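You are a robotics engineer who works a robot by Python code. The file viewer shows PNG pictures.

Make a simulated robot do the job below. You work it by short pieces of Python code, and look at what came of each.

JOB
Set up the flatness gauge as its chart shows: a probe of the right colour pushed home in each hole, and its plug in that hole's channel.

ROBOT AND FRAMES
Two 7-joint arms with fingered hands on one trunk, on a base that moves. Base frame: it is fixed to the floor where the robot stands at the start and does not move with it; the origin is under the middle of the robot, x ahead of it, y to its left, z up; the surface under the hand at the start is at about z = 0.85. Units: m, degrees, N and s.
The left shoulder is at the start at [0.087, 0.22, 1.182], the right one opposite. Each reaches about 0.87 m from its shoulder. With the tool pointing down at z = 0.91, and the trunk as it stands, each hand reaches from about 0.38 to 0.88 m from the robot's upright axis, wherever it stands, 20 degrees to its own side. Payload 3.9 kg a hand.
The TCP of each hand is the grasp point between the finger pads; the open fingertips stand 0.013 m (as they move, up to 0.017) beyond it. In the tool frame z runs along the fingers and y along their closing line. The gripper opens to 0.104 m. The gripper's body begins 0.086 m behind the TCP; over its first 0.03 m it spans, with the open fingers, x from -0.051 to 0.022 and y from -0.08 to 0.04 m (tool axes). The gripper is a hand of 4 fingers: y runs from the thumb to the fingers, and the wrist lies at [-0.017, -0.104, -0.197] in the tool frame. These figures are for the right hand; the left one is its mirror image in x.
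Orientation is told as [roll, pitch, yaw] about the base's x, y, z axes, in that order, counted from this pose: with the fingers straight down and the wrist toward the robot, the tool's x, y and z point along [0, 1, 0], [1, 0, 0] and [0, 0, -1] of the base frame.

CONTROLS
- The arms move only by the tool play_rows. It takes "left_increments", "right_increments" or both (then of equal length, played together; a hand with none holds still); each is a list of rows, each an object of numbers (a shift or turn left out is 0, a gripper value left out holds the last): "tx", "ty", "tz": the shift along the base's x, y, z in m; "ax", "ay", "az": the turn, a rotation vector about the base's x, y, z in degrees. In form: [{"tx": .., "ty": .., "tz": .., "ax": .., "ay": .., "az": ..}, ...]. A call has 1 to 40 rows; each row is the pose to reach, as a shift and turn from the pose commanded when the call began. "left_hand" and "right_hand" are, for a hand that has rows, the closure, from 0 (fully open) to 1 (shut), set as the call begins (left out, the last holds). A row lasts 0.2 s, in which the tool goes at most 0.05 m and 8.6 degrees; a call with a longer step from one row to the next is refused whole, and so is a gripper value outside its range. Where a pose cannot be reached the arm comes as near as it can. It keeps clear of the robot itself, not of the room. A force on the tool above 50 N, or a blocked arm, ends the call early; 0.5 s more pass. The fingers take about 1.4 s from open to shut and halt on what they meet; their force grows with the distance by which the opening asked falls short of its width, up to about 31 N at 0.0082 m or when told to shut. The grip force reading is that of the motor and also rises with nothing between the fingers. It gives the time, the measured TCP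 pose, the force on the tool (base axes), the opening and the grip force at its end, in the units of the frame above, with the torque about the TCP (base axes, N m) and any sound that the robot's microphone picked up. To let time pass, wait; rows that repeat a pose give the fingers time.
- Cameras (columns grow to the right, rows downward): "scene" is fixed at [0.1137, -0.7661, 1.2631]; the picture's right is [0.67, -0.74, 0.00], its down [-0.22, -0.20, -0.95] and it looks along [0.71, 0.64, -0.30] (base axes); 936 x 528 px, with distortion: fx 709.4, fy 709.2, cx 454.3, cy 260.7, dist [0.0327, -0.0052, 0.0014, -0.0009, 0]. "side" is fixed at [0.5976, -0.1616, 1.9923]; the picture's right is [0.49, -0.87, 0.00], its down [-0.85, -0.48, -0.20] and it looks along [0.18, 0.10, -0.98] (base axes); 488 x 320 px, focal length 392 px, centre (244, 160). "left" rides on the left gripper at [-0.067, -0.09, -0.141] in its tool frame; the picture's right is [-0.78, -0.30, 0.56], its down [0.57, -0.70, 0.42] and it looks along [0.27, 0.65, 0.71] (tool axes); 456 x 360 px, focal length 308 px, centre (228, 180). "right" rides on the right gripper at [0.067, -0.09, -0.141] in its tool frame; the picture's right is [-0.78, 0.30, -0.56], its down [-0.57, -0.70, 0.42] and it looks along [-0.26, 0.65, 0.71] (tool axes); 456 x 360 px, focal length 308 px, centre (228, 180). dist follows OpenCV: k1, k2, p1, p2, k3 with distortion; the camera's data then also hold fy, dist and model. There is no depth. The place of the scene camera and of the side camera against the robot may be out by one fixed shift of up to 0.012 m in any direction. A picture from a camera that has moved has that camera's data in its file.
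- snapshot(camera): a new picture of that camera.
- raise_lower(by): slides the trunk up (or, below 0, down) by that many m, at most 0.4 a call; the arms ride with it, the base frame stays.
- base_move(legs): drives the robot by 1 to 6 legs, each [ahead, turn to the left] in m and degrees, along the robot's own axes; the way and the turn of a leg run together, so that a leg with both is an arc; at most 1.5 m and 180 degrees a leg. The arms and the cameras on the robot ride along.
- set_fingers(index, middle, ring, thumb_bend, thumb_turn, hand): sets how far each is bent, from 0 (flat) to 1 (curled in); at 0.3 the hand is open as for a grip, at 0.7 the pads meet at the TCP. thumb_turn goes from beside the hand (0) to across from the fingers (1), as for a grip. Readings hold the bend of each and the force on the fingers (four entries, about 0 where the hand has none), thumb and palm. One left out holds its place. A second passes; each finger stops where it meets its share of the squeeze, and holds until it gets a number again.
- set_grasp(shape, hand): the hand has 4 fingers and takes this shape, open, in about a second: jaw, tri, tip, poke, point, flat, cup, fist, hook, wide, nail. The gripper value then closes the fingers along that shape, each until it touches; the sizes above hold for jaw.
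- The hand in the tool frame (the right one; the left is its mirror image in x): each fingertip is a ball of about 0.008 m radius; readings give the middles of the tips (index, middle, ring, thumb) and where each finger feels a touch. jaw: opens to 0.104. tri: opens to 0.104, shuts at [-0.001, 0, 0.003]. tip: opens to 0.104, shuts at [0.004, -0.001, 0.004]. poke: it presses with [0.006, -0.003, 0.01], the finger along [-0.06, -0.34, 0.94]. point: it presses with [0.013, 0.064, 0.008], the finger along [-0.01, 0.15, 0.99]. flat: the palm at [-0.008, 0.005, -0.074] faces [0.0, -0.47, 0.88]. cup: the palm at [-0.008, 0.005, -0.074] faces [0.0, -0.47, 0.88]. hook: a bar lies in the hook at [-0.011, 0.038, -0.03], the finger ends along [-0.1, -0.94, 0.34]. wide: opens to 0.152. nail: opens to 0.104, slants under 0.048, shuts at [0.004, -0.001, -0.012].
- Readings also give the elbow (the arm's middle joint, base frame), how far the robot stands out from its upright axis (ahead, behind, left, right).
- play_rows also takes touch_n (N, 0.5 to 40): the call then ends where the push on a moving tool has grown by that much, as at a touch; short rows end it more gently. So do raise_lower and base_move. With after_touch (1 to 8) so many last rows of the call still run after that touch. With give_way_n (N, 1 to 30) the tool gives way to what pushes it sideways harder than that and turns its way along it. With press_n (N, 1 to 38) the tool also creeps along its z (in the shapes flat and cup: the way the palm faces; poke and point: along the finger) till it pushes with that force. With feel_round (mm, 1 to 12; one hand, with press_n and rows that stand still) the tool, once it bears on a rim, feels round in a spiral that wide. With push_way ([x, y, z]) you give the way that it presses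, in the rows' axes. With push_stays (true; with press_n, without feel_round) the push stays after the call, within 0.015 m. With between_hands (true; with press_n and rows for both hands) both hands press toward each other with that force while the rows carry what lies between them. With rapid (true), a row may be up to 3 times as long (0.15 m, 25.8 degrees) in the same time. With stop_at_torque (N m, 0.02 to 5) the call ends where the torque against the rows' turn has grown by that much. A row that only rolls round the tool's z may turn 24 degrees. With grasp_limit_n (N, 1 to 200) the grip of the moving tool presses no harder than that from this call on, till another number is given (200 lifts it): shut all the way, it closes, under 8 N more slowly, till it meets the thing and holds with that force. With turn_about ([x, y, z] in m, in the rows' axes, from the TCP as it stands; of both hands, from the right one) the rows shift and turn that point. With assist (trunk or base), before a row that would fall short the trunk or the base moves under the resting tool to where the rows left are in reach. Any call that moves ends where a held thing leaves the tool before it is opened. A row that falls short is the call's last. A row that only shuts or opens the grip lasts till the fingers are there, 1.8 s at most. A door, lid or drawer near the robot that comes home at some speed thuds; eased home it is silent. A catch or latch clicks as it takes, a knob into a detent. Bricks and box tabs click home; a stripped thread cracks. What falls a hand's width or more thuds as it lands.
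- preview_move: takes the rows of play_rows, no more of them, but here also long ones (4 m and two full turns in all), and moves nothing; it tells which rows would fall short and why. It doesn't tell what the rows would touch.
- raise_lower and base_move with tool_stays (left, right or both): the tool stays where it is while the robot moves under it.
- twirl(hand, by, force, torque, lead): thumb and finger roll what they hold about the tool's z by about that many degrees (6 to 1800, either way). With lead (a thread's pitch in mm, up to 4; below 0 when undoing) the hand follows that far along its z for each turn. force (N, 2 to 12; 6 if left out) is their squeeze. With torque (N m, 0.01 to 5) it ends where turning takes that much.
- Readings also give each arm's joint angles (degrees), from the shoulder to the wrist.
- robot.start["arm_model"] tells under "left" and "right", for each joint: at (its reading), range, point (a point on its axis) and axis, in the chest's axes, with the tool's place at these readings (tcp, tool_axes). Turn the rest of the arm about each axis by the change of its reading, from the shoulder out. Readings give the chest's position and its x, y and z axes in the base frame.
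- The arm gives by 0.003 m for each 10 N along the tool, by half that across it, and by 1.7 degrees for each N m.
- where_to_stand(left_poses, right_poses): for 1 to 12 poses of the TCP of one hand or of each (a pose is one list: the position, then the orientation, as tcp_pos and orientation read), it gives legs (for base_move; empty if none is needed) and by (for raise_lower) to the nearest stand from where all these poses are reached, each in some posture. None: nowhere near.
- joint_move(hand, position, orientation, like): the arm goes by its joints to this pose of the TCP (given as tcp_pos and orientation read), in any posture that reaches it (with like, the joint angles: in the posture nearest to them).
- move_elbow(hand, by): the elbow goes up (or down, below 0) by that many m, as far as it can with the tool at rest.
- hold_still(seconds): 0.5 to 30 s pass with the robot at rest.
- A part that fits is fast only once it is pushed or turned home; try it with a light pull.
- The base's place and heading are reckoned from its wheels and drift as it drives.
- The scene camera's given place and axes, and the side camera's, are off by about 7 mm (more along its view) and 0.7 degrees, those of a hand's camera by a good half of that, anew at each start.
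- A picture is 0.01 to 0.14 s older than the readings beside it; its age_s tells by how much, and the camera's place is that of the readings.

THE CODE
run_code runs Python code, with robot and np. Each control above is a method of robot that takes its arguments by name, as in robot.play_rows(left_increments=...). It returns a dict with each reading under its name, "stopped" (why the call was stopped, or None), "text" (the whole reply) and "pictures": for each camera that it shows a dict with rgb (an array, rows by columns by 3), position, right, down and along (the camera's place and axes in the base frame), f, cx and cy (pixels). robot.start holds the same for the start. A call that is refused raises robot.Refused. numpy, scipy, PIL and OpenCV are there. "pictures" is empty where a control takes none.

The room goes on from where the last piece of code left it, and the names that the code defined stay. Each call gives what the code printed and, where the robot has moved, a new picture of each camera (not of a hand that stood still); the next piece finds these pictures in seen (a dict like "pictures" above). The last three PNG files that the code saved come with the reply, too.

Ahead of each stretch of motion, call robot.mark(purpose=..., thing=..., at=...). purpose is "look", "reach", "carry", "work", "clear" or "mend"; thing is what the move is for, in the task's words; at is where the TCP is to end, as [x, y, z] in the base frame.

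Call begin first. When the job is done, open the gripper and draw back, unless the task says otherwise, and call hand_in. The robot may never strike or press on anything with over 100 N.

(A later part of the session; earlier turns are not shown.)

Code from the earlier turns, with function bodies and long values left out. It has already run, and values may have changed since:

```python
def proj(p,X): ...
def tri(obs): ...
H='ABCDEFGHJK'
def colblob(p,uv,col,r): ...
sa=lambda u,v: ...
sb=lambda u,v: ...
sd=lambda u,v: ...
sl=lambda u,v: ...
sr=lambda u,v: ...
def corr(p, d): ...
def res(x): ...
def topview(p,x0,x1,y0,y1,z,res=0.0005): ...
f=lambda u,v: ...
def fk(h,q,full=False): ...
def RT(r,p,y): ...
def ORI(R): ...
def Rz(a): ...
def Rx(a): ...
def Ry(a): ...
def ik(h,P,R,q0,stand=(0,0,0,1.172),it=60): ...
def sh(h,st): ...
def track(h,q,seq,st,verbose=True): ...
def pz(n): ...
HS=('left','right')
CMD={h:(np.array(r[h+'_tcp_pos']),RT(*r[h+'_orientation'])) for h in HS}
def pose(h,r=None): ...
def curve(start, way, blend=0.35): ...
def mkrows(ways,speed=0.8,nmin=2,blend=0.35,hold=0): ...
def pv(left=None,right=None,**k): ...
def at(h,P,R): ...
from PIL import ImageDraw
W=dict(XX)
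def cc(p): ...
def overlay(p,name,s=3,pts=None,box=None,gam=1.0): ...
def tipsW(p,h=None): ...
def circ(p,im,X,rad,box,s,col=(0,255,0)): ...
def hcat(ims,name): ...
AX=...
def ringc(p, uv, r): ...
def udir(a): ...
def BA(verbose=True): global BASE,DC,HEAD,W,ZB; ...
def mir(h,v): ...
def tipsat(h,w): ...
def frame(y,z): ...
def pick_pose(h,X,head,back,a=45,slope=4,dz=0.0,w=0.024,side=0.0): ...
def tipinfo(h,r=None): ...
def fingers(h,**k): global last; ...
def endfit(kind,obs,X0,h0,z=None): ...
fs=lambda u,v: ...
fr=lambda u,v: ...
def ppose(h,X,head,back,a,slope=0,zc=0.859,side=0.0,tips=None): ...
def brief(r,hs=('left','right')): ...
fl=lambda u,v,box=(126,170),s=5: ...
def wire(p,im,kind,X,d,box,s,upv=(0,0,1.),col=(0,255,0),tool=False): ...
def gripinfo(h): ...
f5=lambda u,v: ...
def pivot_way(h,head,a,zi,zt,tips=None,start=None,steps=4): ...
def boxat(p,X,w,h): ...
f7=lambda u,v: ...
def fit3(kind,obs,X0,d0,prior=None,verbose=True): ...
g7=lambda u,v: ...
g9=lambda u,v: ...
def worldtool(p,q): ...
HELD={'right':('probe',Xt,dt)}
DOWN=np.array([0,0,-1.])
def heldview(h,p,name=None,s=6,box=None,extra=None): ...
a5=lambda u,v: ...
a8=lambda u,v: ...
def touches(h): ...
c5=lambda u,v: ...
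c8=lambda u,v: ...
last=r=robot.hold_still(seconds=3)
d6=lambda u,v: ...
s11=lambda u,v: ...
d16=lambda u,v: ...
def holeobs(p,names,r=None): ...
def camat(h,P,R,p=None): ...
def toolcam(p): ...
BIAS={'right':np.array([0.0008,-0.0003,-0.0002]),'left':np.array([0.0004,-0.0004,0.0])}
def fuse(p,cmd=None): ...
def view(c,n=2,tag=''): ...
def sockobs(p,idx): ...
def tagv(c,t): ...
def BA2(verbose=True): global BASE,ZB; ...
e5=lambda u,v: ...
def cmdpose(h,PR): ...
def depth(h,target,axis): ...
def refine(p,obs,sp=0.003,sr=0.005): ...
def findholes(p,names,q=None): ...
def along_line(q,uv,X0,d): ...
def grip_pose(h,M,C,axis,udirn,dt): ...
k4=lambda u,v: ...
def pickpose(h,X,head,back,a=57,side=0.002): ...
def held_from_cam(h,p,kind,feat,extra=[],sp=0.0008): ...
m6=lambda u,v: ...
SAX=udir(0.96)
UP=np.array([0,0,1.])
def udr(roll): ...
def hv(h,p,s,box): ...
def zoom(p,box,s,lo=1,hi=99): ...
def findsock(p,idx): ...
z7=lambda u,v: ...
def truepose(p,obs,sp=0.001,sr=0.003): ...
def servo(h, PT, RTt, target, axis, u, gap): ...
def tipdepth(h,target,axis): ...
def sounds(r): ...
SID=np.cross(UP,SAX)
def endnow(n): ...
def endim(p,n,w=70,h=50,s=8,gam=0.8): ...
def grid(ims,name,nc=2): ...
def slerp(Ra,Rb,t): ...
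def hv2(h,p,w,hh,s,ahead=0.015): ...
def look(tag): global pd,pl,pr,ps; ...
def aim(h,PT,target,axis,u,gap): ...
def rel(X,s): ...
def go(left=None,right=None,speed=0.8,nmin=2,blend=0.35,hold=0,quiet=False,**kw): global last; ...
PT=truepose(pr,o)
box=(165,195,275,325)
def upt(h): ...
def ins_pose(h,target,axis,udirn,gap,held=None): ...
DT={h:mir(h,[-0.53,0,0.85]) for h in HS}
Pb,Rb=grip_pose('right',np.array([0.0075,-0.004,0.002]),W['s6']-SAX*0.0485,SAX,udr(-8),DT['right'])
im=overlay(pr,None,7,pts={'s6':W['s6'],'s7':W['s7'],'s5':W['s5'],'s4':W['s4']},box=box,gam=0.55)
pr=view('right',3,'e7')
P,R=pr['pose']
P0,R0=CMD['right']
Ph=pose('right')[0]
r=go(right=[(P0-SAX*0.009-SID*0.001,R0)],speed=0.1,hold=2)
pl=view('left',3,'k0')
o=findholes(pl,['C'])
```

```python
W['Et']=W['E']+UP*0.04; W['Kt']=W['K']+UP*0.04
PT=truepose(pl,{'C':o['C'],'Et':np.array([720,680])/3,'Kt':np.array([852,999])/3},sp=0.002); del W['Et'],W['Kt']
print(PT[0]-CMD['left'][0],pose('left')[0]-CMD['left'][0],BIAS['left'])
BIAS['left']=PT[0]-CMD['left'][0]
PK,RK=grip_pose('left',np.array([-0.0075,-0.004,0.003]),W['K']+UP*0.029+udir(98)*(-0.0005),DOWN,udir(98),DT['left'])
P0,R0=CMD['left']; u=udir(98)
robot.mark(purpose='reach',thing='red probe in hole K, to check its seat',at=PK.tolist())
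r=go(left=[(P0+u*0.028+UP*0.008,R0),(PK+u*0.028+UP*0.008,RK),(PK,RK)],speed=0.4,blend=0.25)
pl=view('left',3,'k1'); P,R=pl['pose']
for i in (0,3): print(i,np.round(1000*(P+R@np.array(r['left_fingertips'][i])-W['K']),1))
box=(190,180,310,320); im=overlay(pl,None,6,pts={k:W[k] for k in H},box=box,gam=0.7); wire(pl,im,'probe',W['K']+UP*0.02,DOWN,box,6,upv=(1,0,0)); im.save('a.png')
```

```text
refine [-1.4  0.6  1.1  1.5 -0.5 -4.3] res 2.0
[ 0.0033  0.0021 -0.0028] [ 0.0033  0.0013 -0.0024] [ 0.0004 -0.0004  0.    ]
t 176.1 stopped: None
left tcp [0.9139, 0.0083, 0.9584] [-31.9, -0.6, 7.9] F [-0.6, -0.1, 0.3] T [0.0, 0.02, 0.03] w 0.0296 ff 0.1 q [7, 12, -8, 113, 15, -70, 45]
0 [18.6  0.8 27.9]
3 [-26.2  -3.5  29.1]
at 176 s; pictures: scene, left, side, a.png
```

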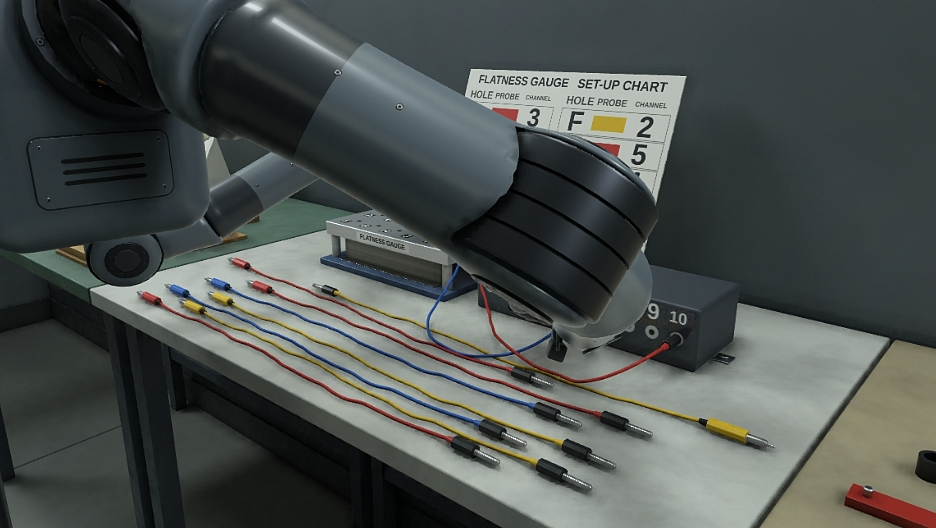

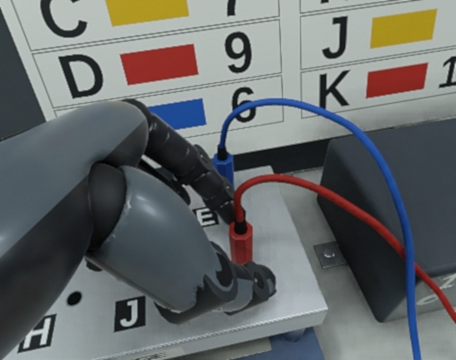

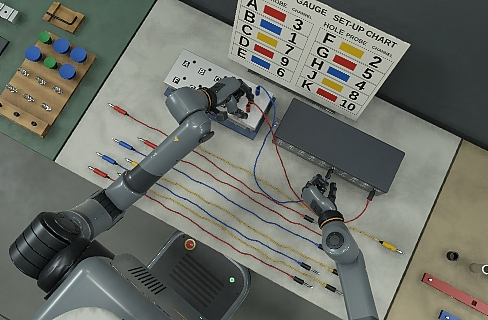

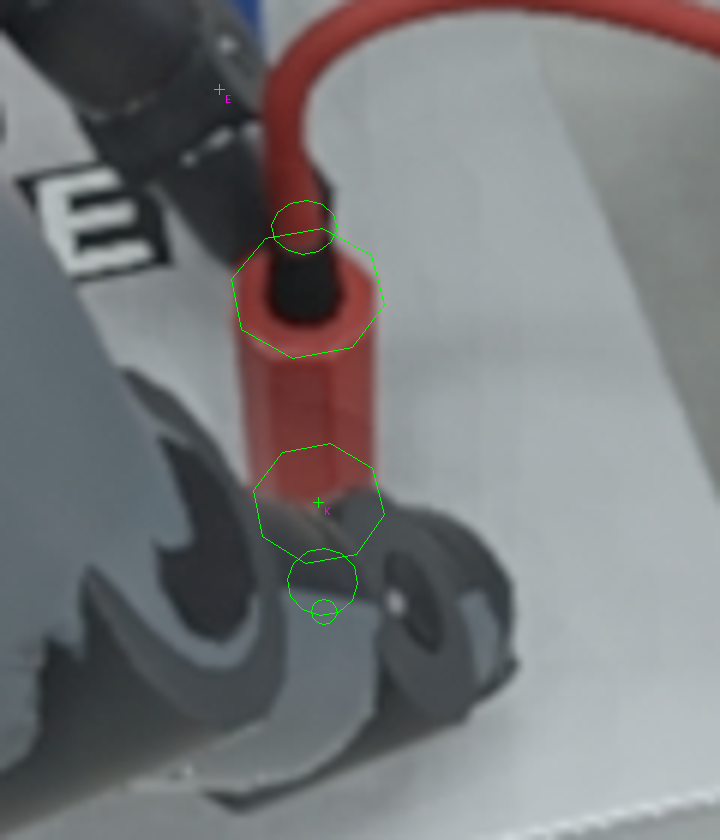

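```python
robot.mark(purpose='work',thing='light pull on the red probe in hole K',at=(PK+UP*0.007).tolist())
r=fingers('left',index=0.735,thumb_bend=0.655); gripinfo('left'); Ph=pose('left')[0]
r=go(left=[(PK+UP*0.008,RK)],speed=0.1,hold=2); print(r.get('left_mean force'),'moved',1000*(pose('left')[0]-Ph),r['left_finger forces']); gripinfo('left')
pl=view('left',3,'k2'); o=findholes(pl,['H']); PT=truepose(pl,o); q=dict(pl); q.update(camat('left',*PT,pl))
box=(190,140,310,320); im=overlay(q,None,5,pts={k:W[k] for k in H},box=box,gam=0.7)
for n in 'EK': wire(q,im,'probe',W[n]+UP*0.02,DOWN,box,5,upv=(1,0,0))
im.save('a.png')
```

```text
left w 0.0097 ff 11.6 bend [0.71, 1.0, 1.0, 0.67, 0.97] F [1.0, -0.8, 0.7] stopped None
left index [0.9209 0.0014 0.9593] thumb [ 0.8969 -0.003   0.9562] tool [-0.0073  0.0063  0.0013] [-0.0067 -0.0182  0.0043] forces [11.7, 0.0, 0.0, 0.1, 12.0, 0.0] {'left_touch': [[-0.0069, 0.0018, 0.002], None, None, [-0.0063, -0.0119, 0.0034]]}
left pinch centre [-0.007  -0.006   0.0028] line [-0.0243  0.9923 -0.1215] contacts [([0.4, -4.5, 0.7], 4), ([0.4, 6.3, -0.9], 5)]
t 178.5 stopped: None
left tcp [0.9159, 0.0084, 0.9656] [-31.9, -0.7, 7.9] F [-1.2, -0.3, -3.5] T [0.04, 0.06, 0.0] w 0.0097 ff 11.6 q [8, 12, -8, 114, 16, -71, 45]
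[-0.97, -1.11, -4.85] moved [2.1 1.  9.1] [10.9, 0.0, 0.0, 0.0, 11.9, 0.0]
left pinch centre [-0.0067 -0.0054  0.0037] line [-0.0399  0.9982 -0.0439] contacts [([0.2, -5.1, -1.0], 14), ([1.0, 6.4, -0.9], 12)]
refine [-0.  -0.2  0.1  0.4 -0.   0.2] res 0.0
at 178 s; pictures: scene, left, side, a.png
```

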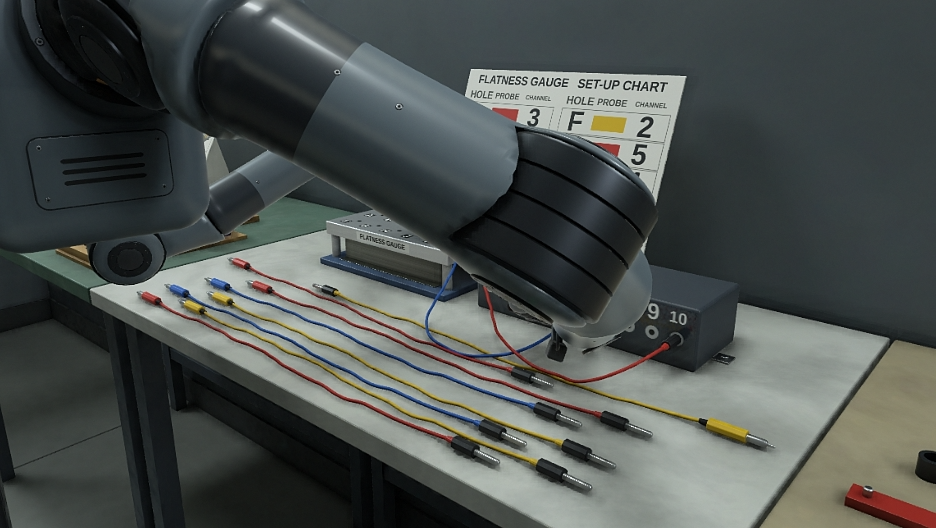

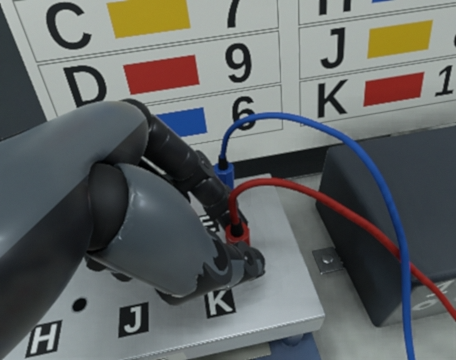

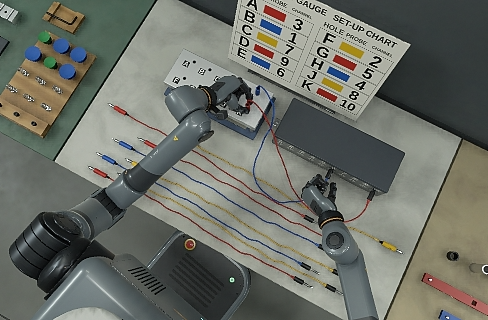

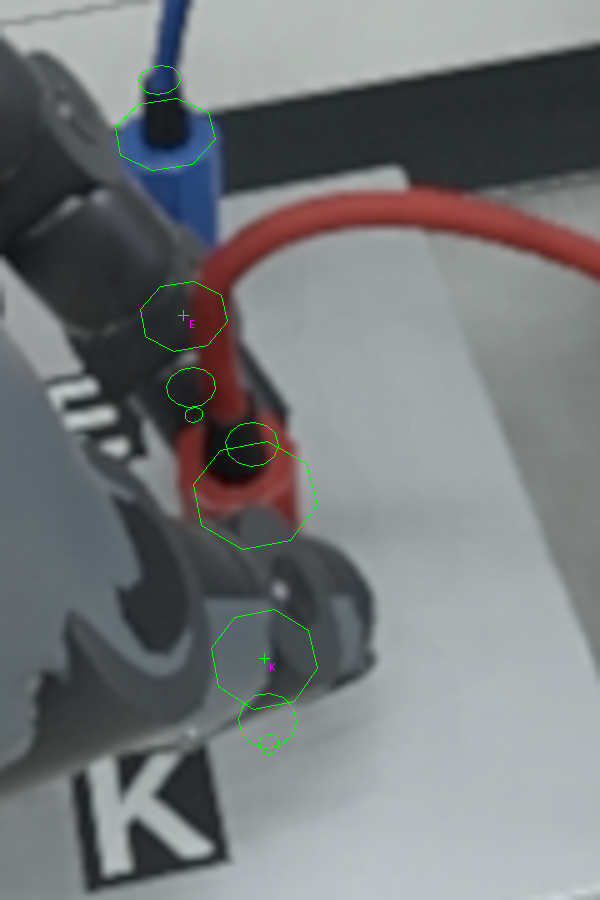

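```python
robot.mark(purpose='work',thing='lift the red probe clear of hole K to press it home again',at=(PK+UP*0.034).tolist())
r=go(left=[(PK+UP*0.034,RK)],speed=0.15,hold=0); gripinfo('left'); print(r['left_finger forces'])
pl=view('left',3,'k3'); pd=view('side',3,'k3'); ps=view('scene',3,'k3')
hcat([zoom(pl,(215,200,275,325),8),overlay(pl,None,2.5,pts={k:W[k] for k in H},gam=0.8)],'a.png')
```

```text
t 179.7 stopped: None
left tcp [0.9159, 0.0091, 0.9902] [-31.9, -0.7, 7.9] F [-0.5, -1.5, -1.0] T [0.02, -0.02, 0.02] w 0.0096 ff 12.1 q [10, 13, -7, 116, 16, -75, 46]
  | heard: pop
left pinch centre [-0.0069 -0.0054  0.0033] line [-0.0517  0.9952 -0.0836] contacts [([0.1, -5.3, 0.2], 3), ([1.4, 5.5, -1.2], 18)]
[11.8, 0.1, 0.0, 0.1, 11.6, 0.1]
at 180 s; pictures: scene, left, side, a.png
```

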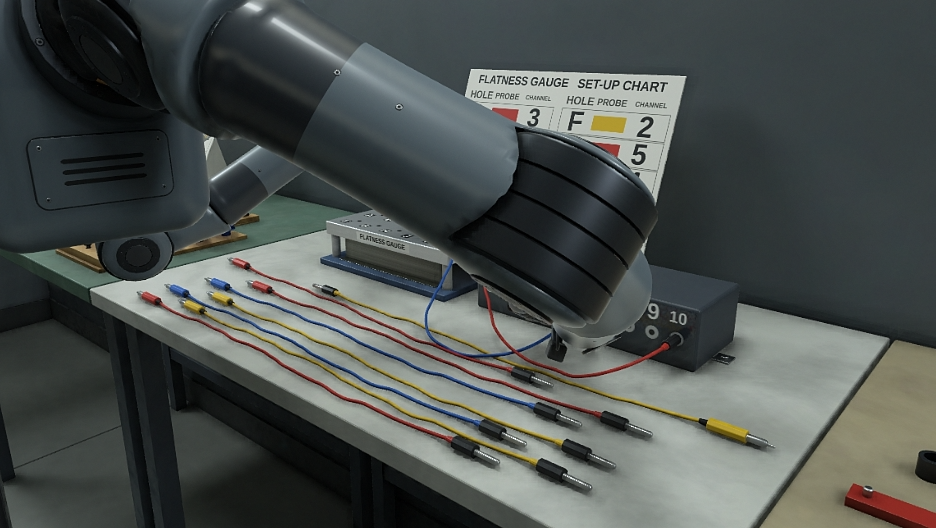

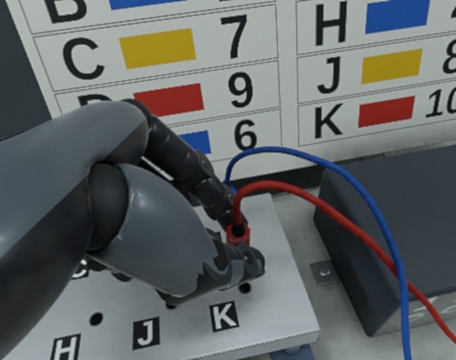

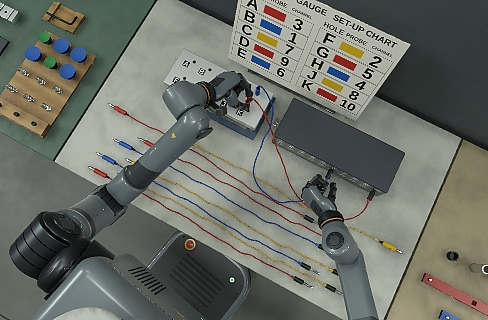

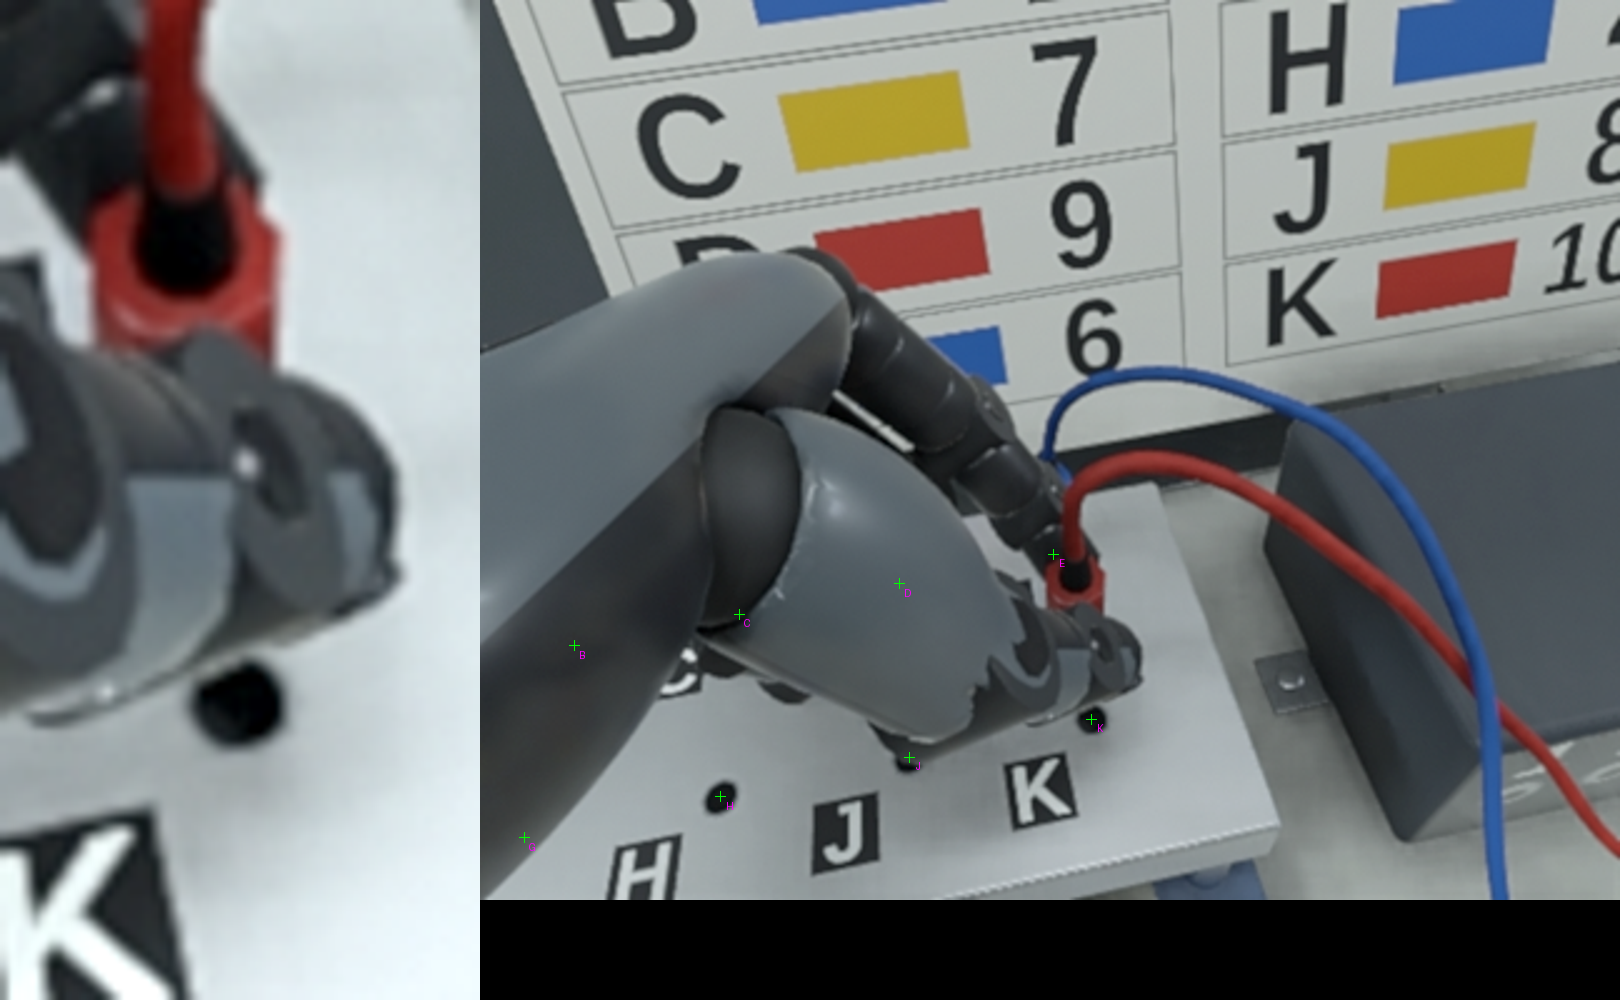

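```python
held_from_cam('left',pl,'probe',[('rear',(215+186/8,200+255/8),0.7),('boot',(215+182/8,200+178/8),1.2),('tip',(244.6,286.2),1.0)])
o=findholes(pl,['H']); o['K']=np.array([244.8,288.1]); PT=truepose(pl,o)
AK=aim('left',PT,W['K'],DOWN,udir(98),0.003)
grid([hv2('left',pl,110,110,5,0.025),hv2('left',pd,46,46,12)],'a.png')
```

```text
probe [-0.0004 -0.0044  0.0115] [ 0.51   -0.0322  0.8596] [ 1.2  0.4  0.1 -0.8  0.4 -0.2 -2.7 -0.8  1.6]
pinch along -10.5 off [-1.1 -0.6  0.6] tilt 59.3
refine [-0.  -0.2  0.   0.4  0.1  0.4] res 0.1
left tip gap 4.7 off [-0.6 -0.1  0. ] axis err 1.8 move [-0.6 -1.2 -1.5] true-cmd [ 4.2  2.1 -3. ]
at 180 s; pictures: a.png
```

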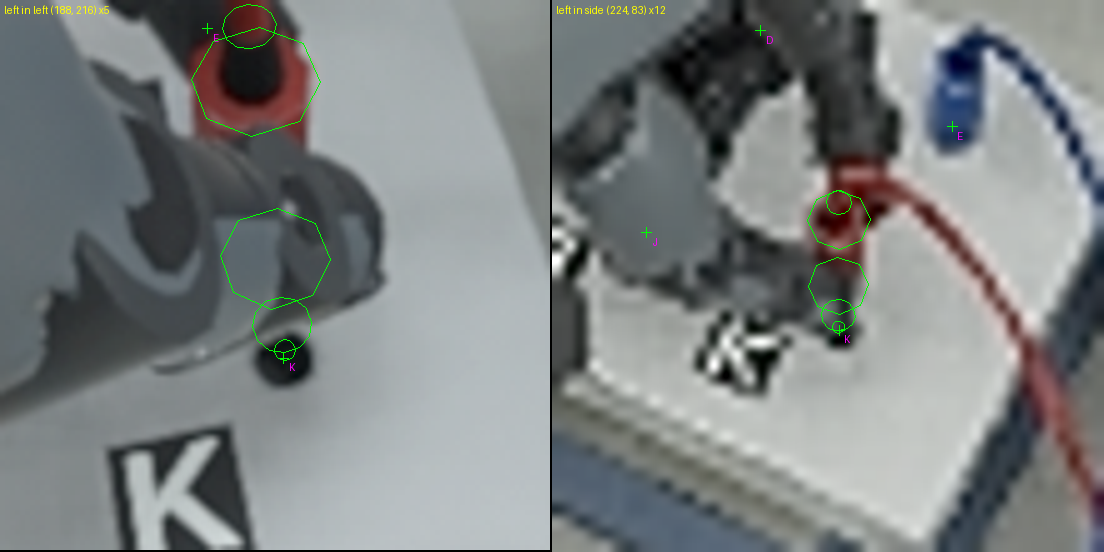

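```python
robot.mark(purpose='work',thing='press the red probe home in hole K again',at=PK.tolist())
Pk=PK+np.array([-0.0005,-0.0008,0])
r=go(left=[(Pk+UP*0.028,RK),(Pk-UP*0.013,RK)],speed=0.1,touch_n=11,hold=2,blend=0.05); depth('left',W['K'],DOWN); print(r.get('left_mean force'),r['left_finger forces'],'cmd',1000*(CMD['left'][0]-PK)); gripinfo('left')
def probecheck(tag,names,holes,box=(190,140,310,320),s=5):
    global pl
    pl=view('left',3,tag); o=findholes(pl,holes); PT=truepose(pl,o); q=dict(pl); q.update(camat('left',*PT,pl))
    im=overlay(q,None,s,pts={k:W[k] for k in H},box=box,gam=0.7)
    for n in names: wire(q,im,'probe',W[n]+UP*0.02,DOWN,box,s,upv=(1,0,0))
    print('true-cmd',np.round(1000*(PT[0]-CMD['left'][0]),1))
    for i in (0,3): print(i,np.round(1000*(PT[0]+PT[1]@np.array(last['left_fingertips'][i])-W[names[0]]),1))
    return im,PT
im,PT=probecheck('k4','KE',['H']); im.save('a.png')
```

```text
t 182.3 stopped: stopped in row 11 (left hand): the force on the tool changed by as much as was asked; the commanded pose now lies on the row's line, as far along as the tool got
left tcp [0.9161, 0.0056, 0.9536] [-31.9, -0.6, 7.9] F [5.6, -0.9, -2.8] T [-0.02, 0.02, 0.04] w 0.0098 ff 10.3 q [7, 12, -8, 113, 15, -69, 45]
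  | heard: snap
tip in by 33.0 mm, off [-0.2 -3.3  0. ]
None [13.0, 0.0, 0.1, 0.0, 7.6, 0.1] cmd [-0.5    -0.8    -4.0377]
left pinch centre [-0.0069 -0.0077  0.0018] line [-0.039   0.9968 -0.0693] contacts [([-0.2, -3.8, 0.5], 6), ([0.7, 5.2, -1.0], 12)]
refine [ 0.1 -0.5  0.3  1.1  0.4  0.4] res 0.1
true-cmd [ 5.3  0.6 -1.6]
0 [ 9.  -0.5 27.7]
3 [-13.7  -3.7  25.7]
at 182 s; pictures: scene, left, side, a.png
```

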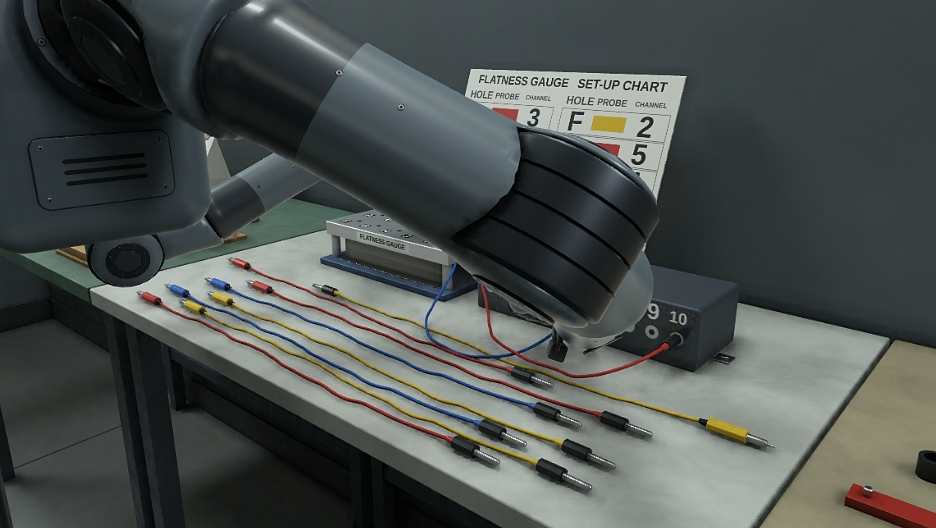

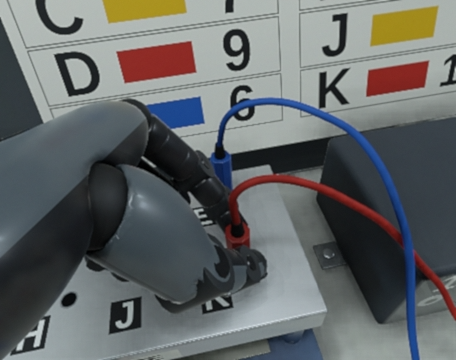

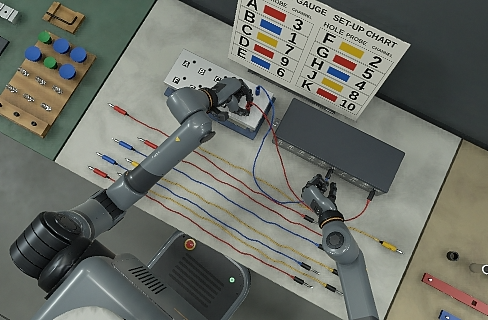

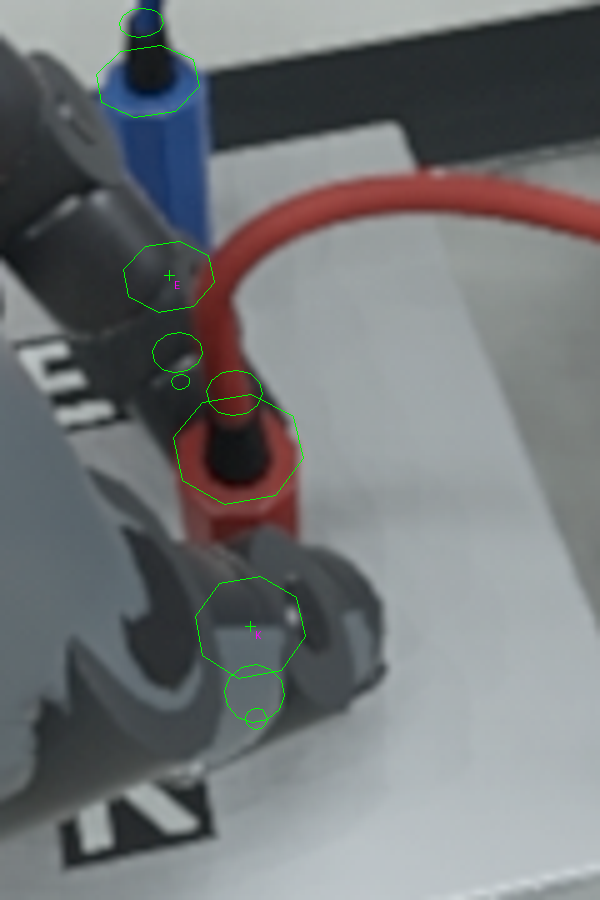

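```python
P0,R0=CMD['left']; Ph=pose('left')[0]
robot.mark(purpose='work',thing='light pull on the red probe in hole K',at=(P0+UP*0.006).tolist())
r=go(left=[(P0+np.array([0.004,0,0.0065]),R0)],speed=0.1,hold=2); print(r.get('left_mean force'),'moved',1000*(pose('left')[0]-Ph),r['left_finger forces']); gripinfo('left')
im,PT=probecheck('k5','KE',['H']); im.save('a.png')
```

```text
t 183.5 stopped: None
left tcp [0.9193, 0.0068, 0.9586] [-31.7, -0.5, 7.7] F [-1.5, -2.0, -6.9] T [0.08, -0.04, 0.02] w 0.0099 ff 9.6 q [8, 12, -8, 113, 15, -70, 45]
[-0.81, -1.43, -7.99] moved [3.2 1.2 5. ] [8.8, 0.0, 0.1, 0.0, 9.9, 0.0]
left pinch centre [-0.0068 -0.0081  0.0032] line [-0.0908  0.9909 -0.0991] contacts [([1.0, -5.6, -0.8], 15), ([1.0, 5.9, -0.9], 15)]
refine [ 0.2  0.4 -0.  -0.6  0.3 -0.4] res 0.1
true-cmd [ 3.5  1.3 -3.7]
0 [11.4 -0.8 31.6]
3 [-12.4  -3.5  28.3]
at 184 s; pictures: scene, left, side, a.png
```

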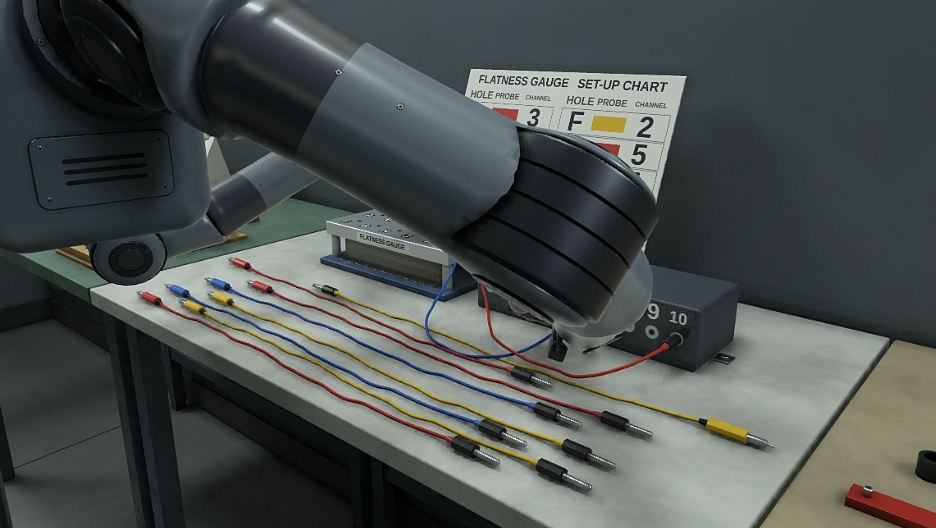

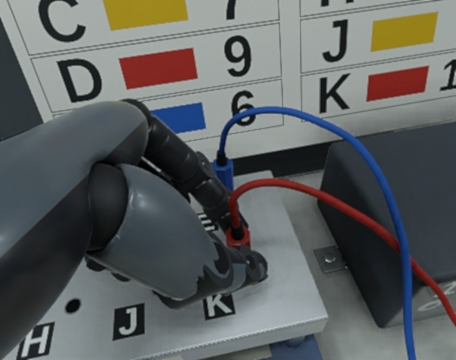

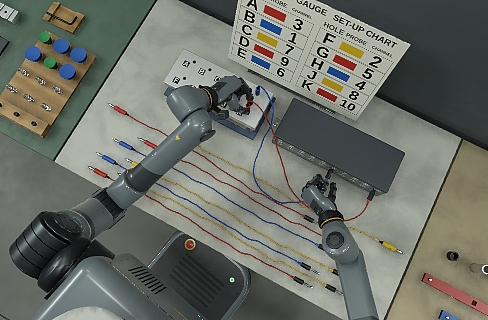

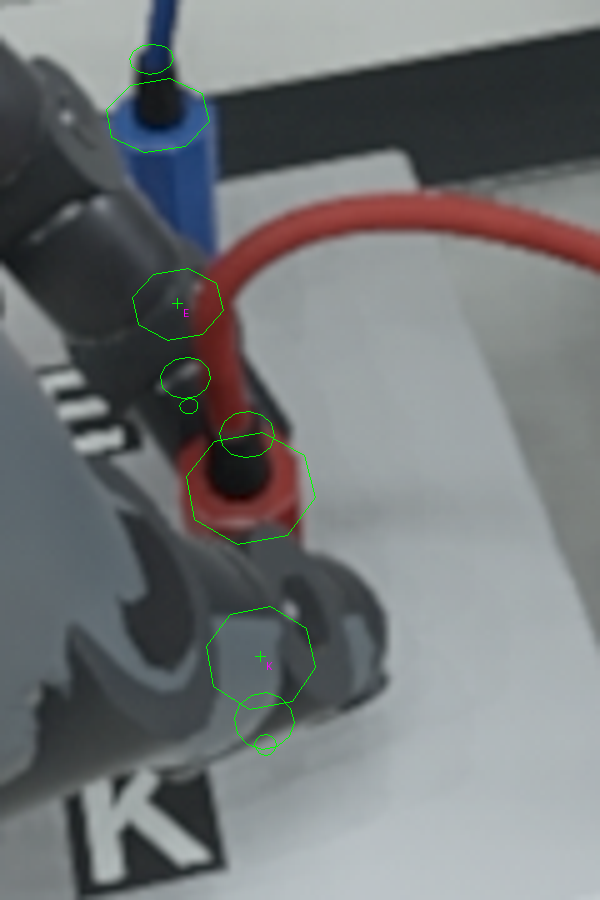

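```python
P0,R0=CMD['left']; Ph=pose('left')[0]
robot.mark(purpose='work',thing='red probe home in hole K',at=(P0-UP*0.012).tolist())
r=go(left=[(P0+np.array([-0.0005,-0.001,-0.016]),R0)],speed=0.1,touch_n=15,hold=2); print(r.get('left_mean force'),'moved',1000*(pose('left')[0]-Ph),r['left_finger forces']); gripinfo('left')
robot.mark(purpose='clear',thing='red probe in hole K',at=CMD['left'][0].tolist())
fingers('left',index=0.66,thumb_bend=0.56)
im,PT=probecheck('k6','KE',['H']); im.save('a.png')
```

```text
t 185.1 stopped: None
left tcp [0.9181, 0.0075, 0.9539] [-32.4, -0.9, 7.8] F [-0.2, -0.8, 10.2] T [-0.07, 0.09, -0.01] w 0.0091 ff 11.0 q [7, 12, -8, 112, 16, -68, 44]
[0.53, -0.42, 10.19] moved [-1.2  0.7 -4.7] [11.9, 0.0, 0.1, 0.1, 11.0, 0.0]
left pinch centre [-0.0076 -0.0079  0.0027] line [ 0.0335  0.9956 -0.0878] contacts [([0.8, -5.0, -0.6], 16), ([1.0, 5.1, -0.5], 9)]
left w 0.0264 ff 0.0 bend [0.66, 1.0, 1.0, 0.58, 0.95] F [0.1, 0.0, 0.6] stopped None
left index [0.932  0.0004 0.9464] thumb [ 0.8903 -0.005   0.9461] tool [-0.0075  0.0129  0.0034] [-0.0073 -0.0291  0.0031] forces [0.0, 0.0, 0.0, 0.0, 0.0, 0.0] {}
refine [ 0.2  0.7 -0.2 -1.1  0.1 -0.7] res 0.1
true-cmd [ 2.9  1.6 -2.4]
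0 [19.3 -0.7 15.6]
3 [-22.3  -6.1  15.5]
at 186 s; pictures: scene, left, side, a.png
```

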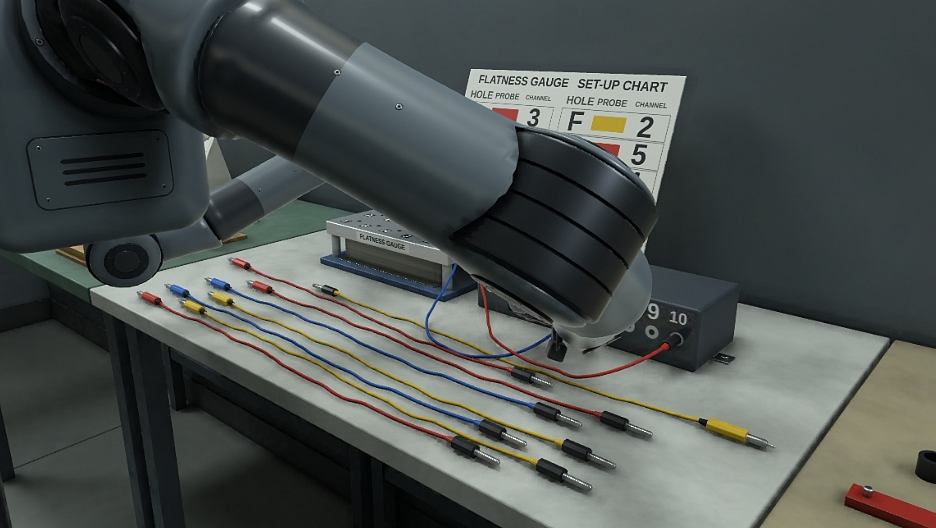

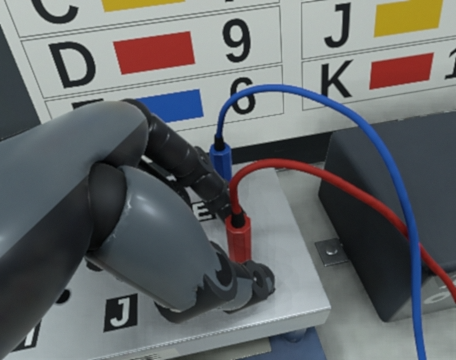

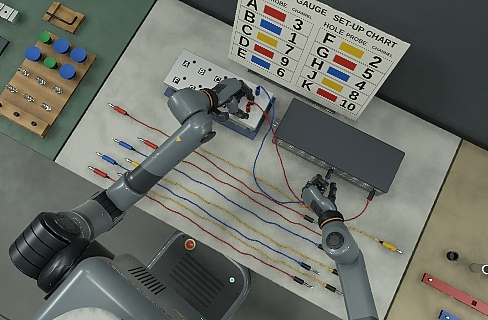

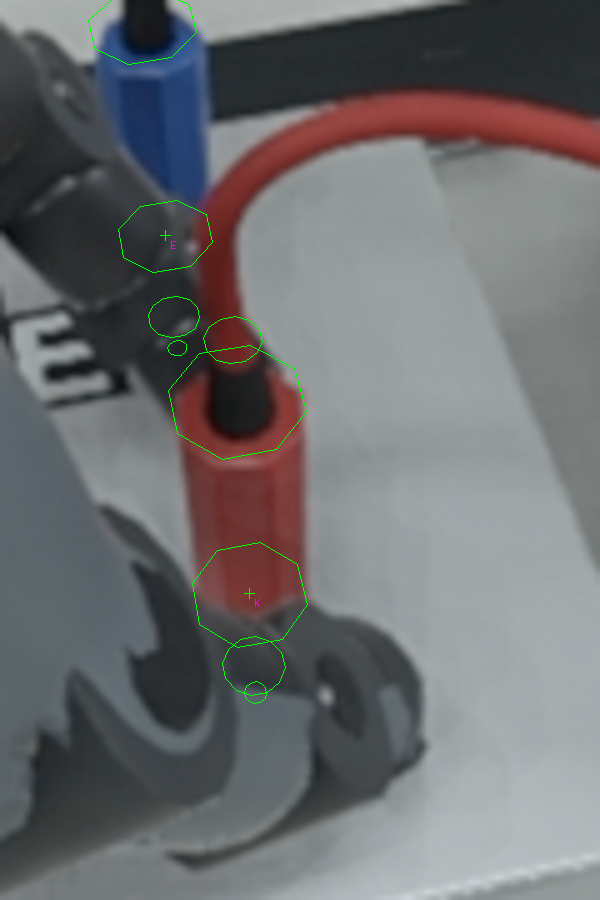

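```python
BIAS['left']=pose('left')[0]-CMD['left'][0]; print(BIAS)
ps=view('scene',3,'c0'); pd=view('side',4,'c0'); pso=tagv('scene','e1')
im1=overlay(pd,None,7,pts={k:W[k] for k in W if k[0]=='s' or k in H},box=(220,70,380,230),gam=0.8)
d=ImageDraw.Draw(im1)
for x in np.arange(0.70,0.901,0.05):
    for y in np.arange(-0.35,0.051,0.05):
        u,v=(proj(cc(pd),np.array([x,y,0.852]))[0]-(220,70))*7; d.ellipse([u-2,v-2,u+2,v+2],fill=(0,0,0)); d.text((u+3,v),'%.2f,%.2f'%(x,y),fill=(0,0,0))
im1.save('a.png')
overlay(pso,'b.png',5,pts={k:W[k] for k in W if k[0]=='s' or k in H},box=(400,190,640,400),gam=0.8)
```

```text
{'right': array([ 0.0013, -0.0025,  0.0006]), 'left': array([ 0.0034,  0.0019, -0.0016])}
at 186 s; pictures: a.png, b.png
```

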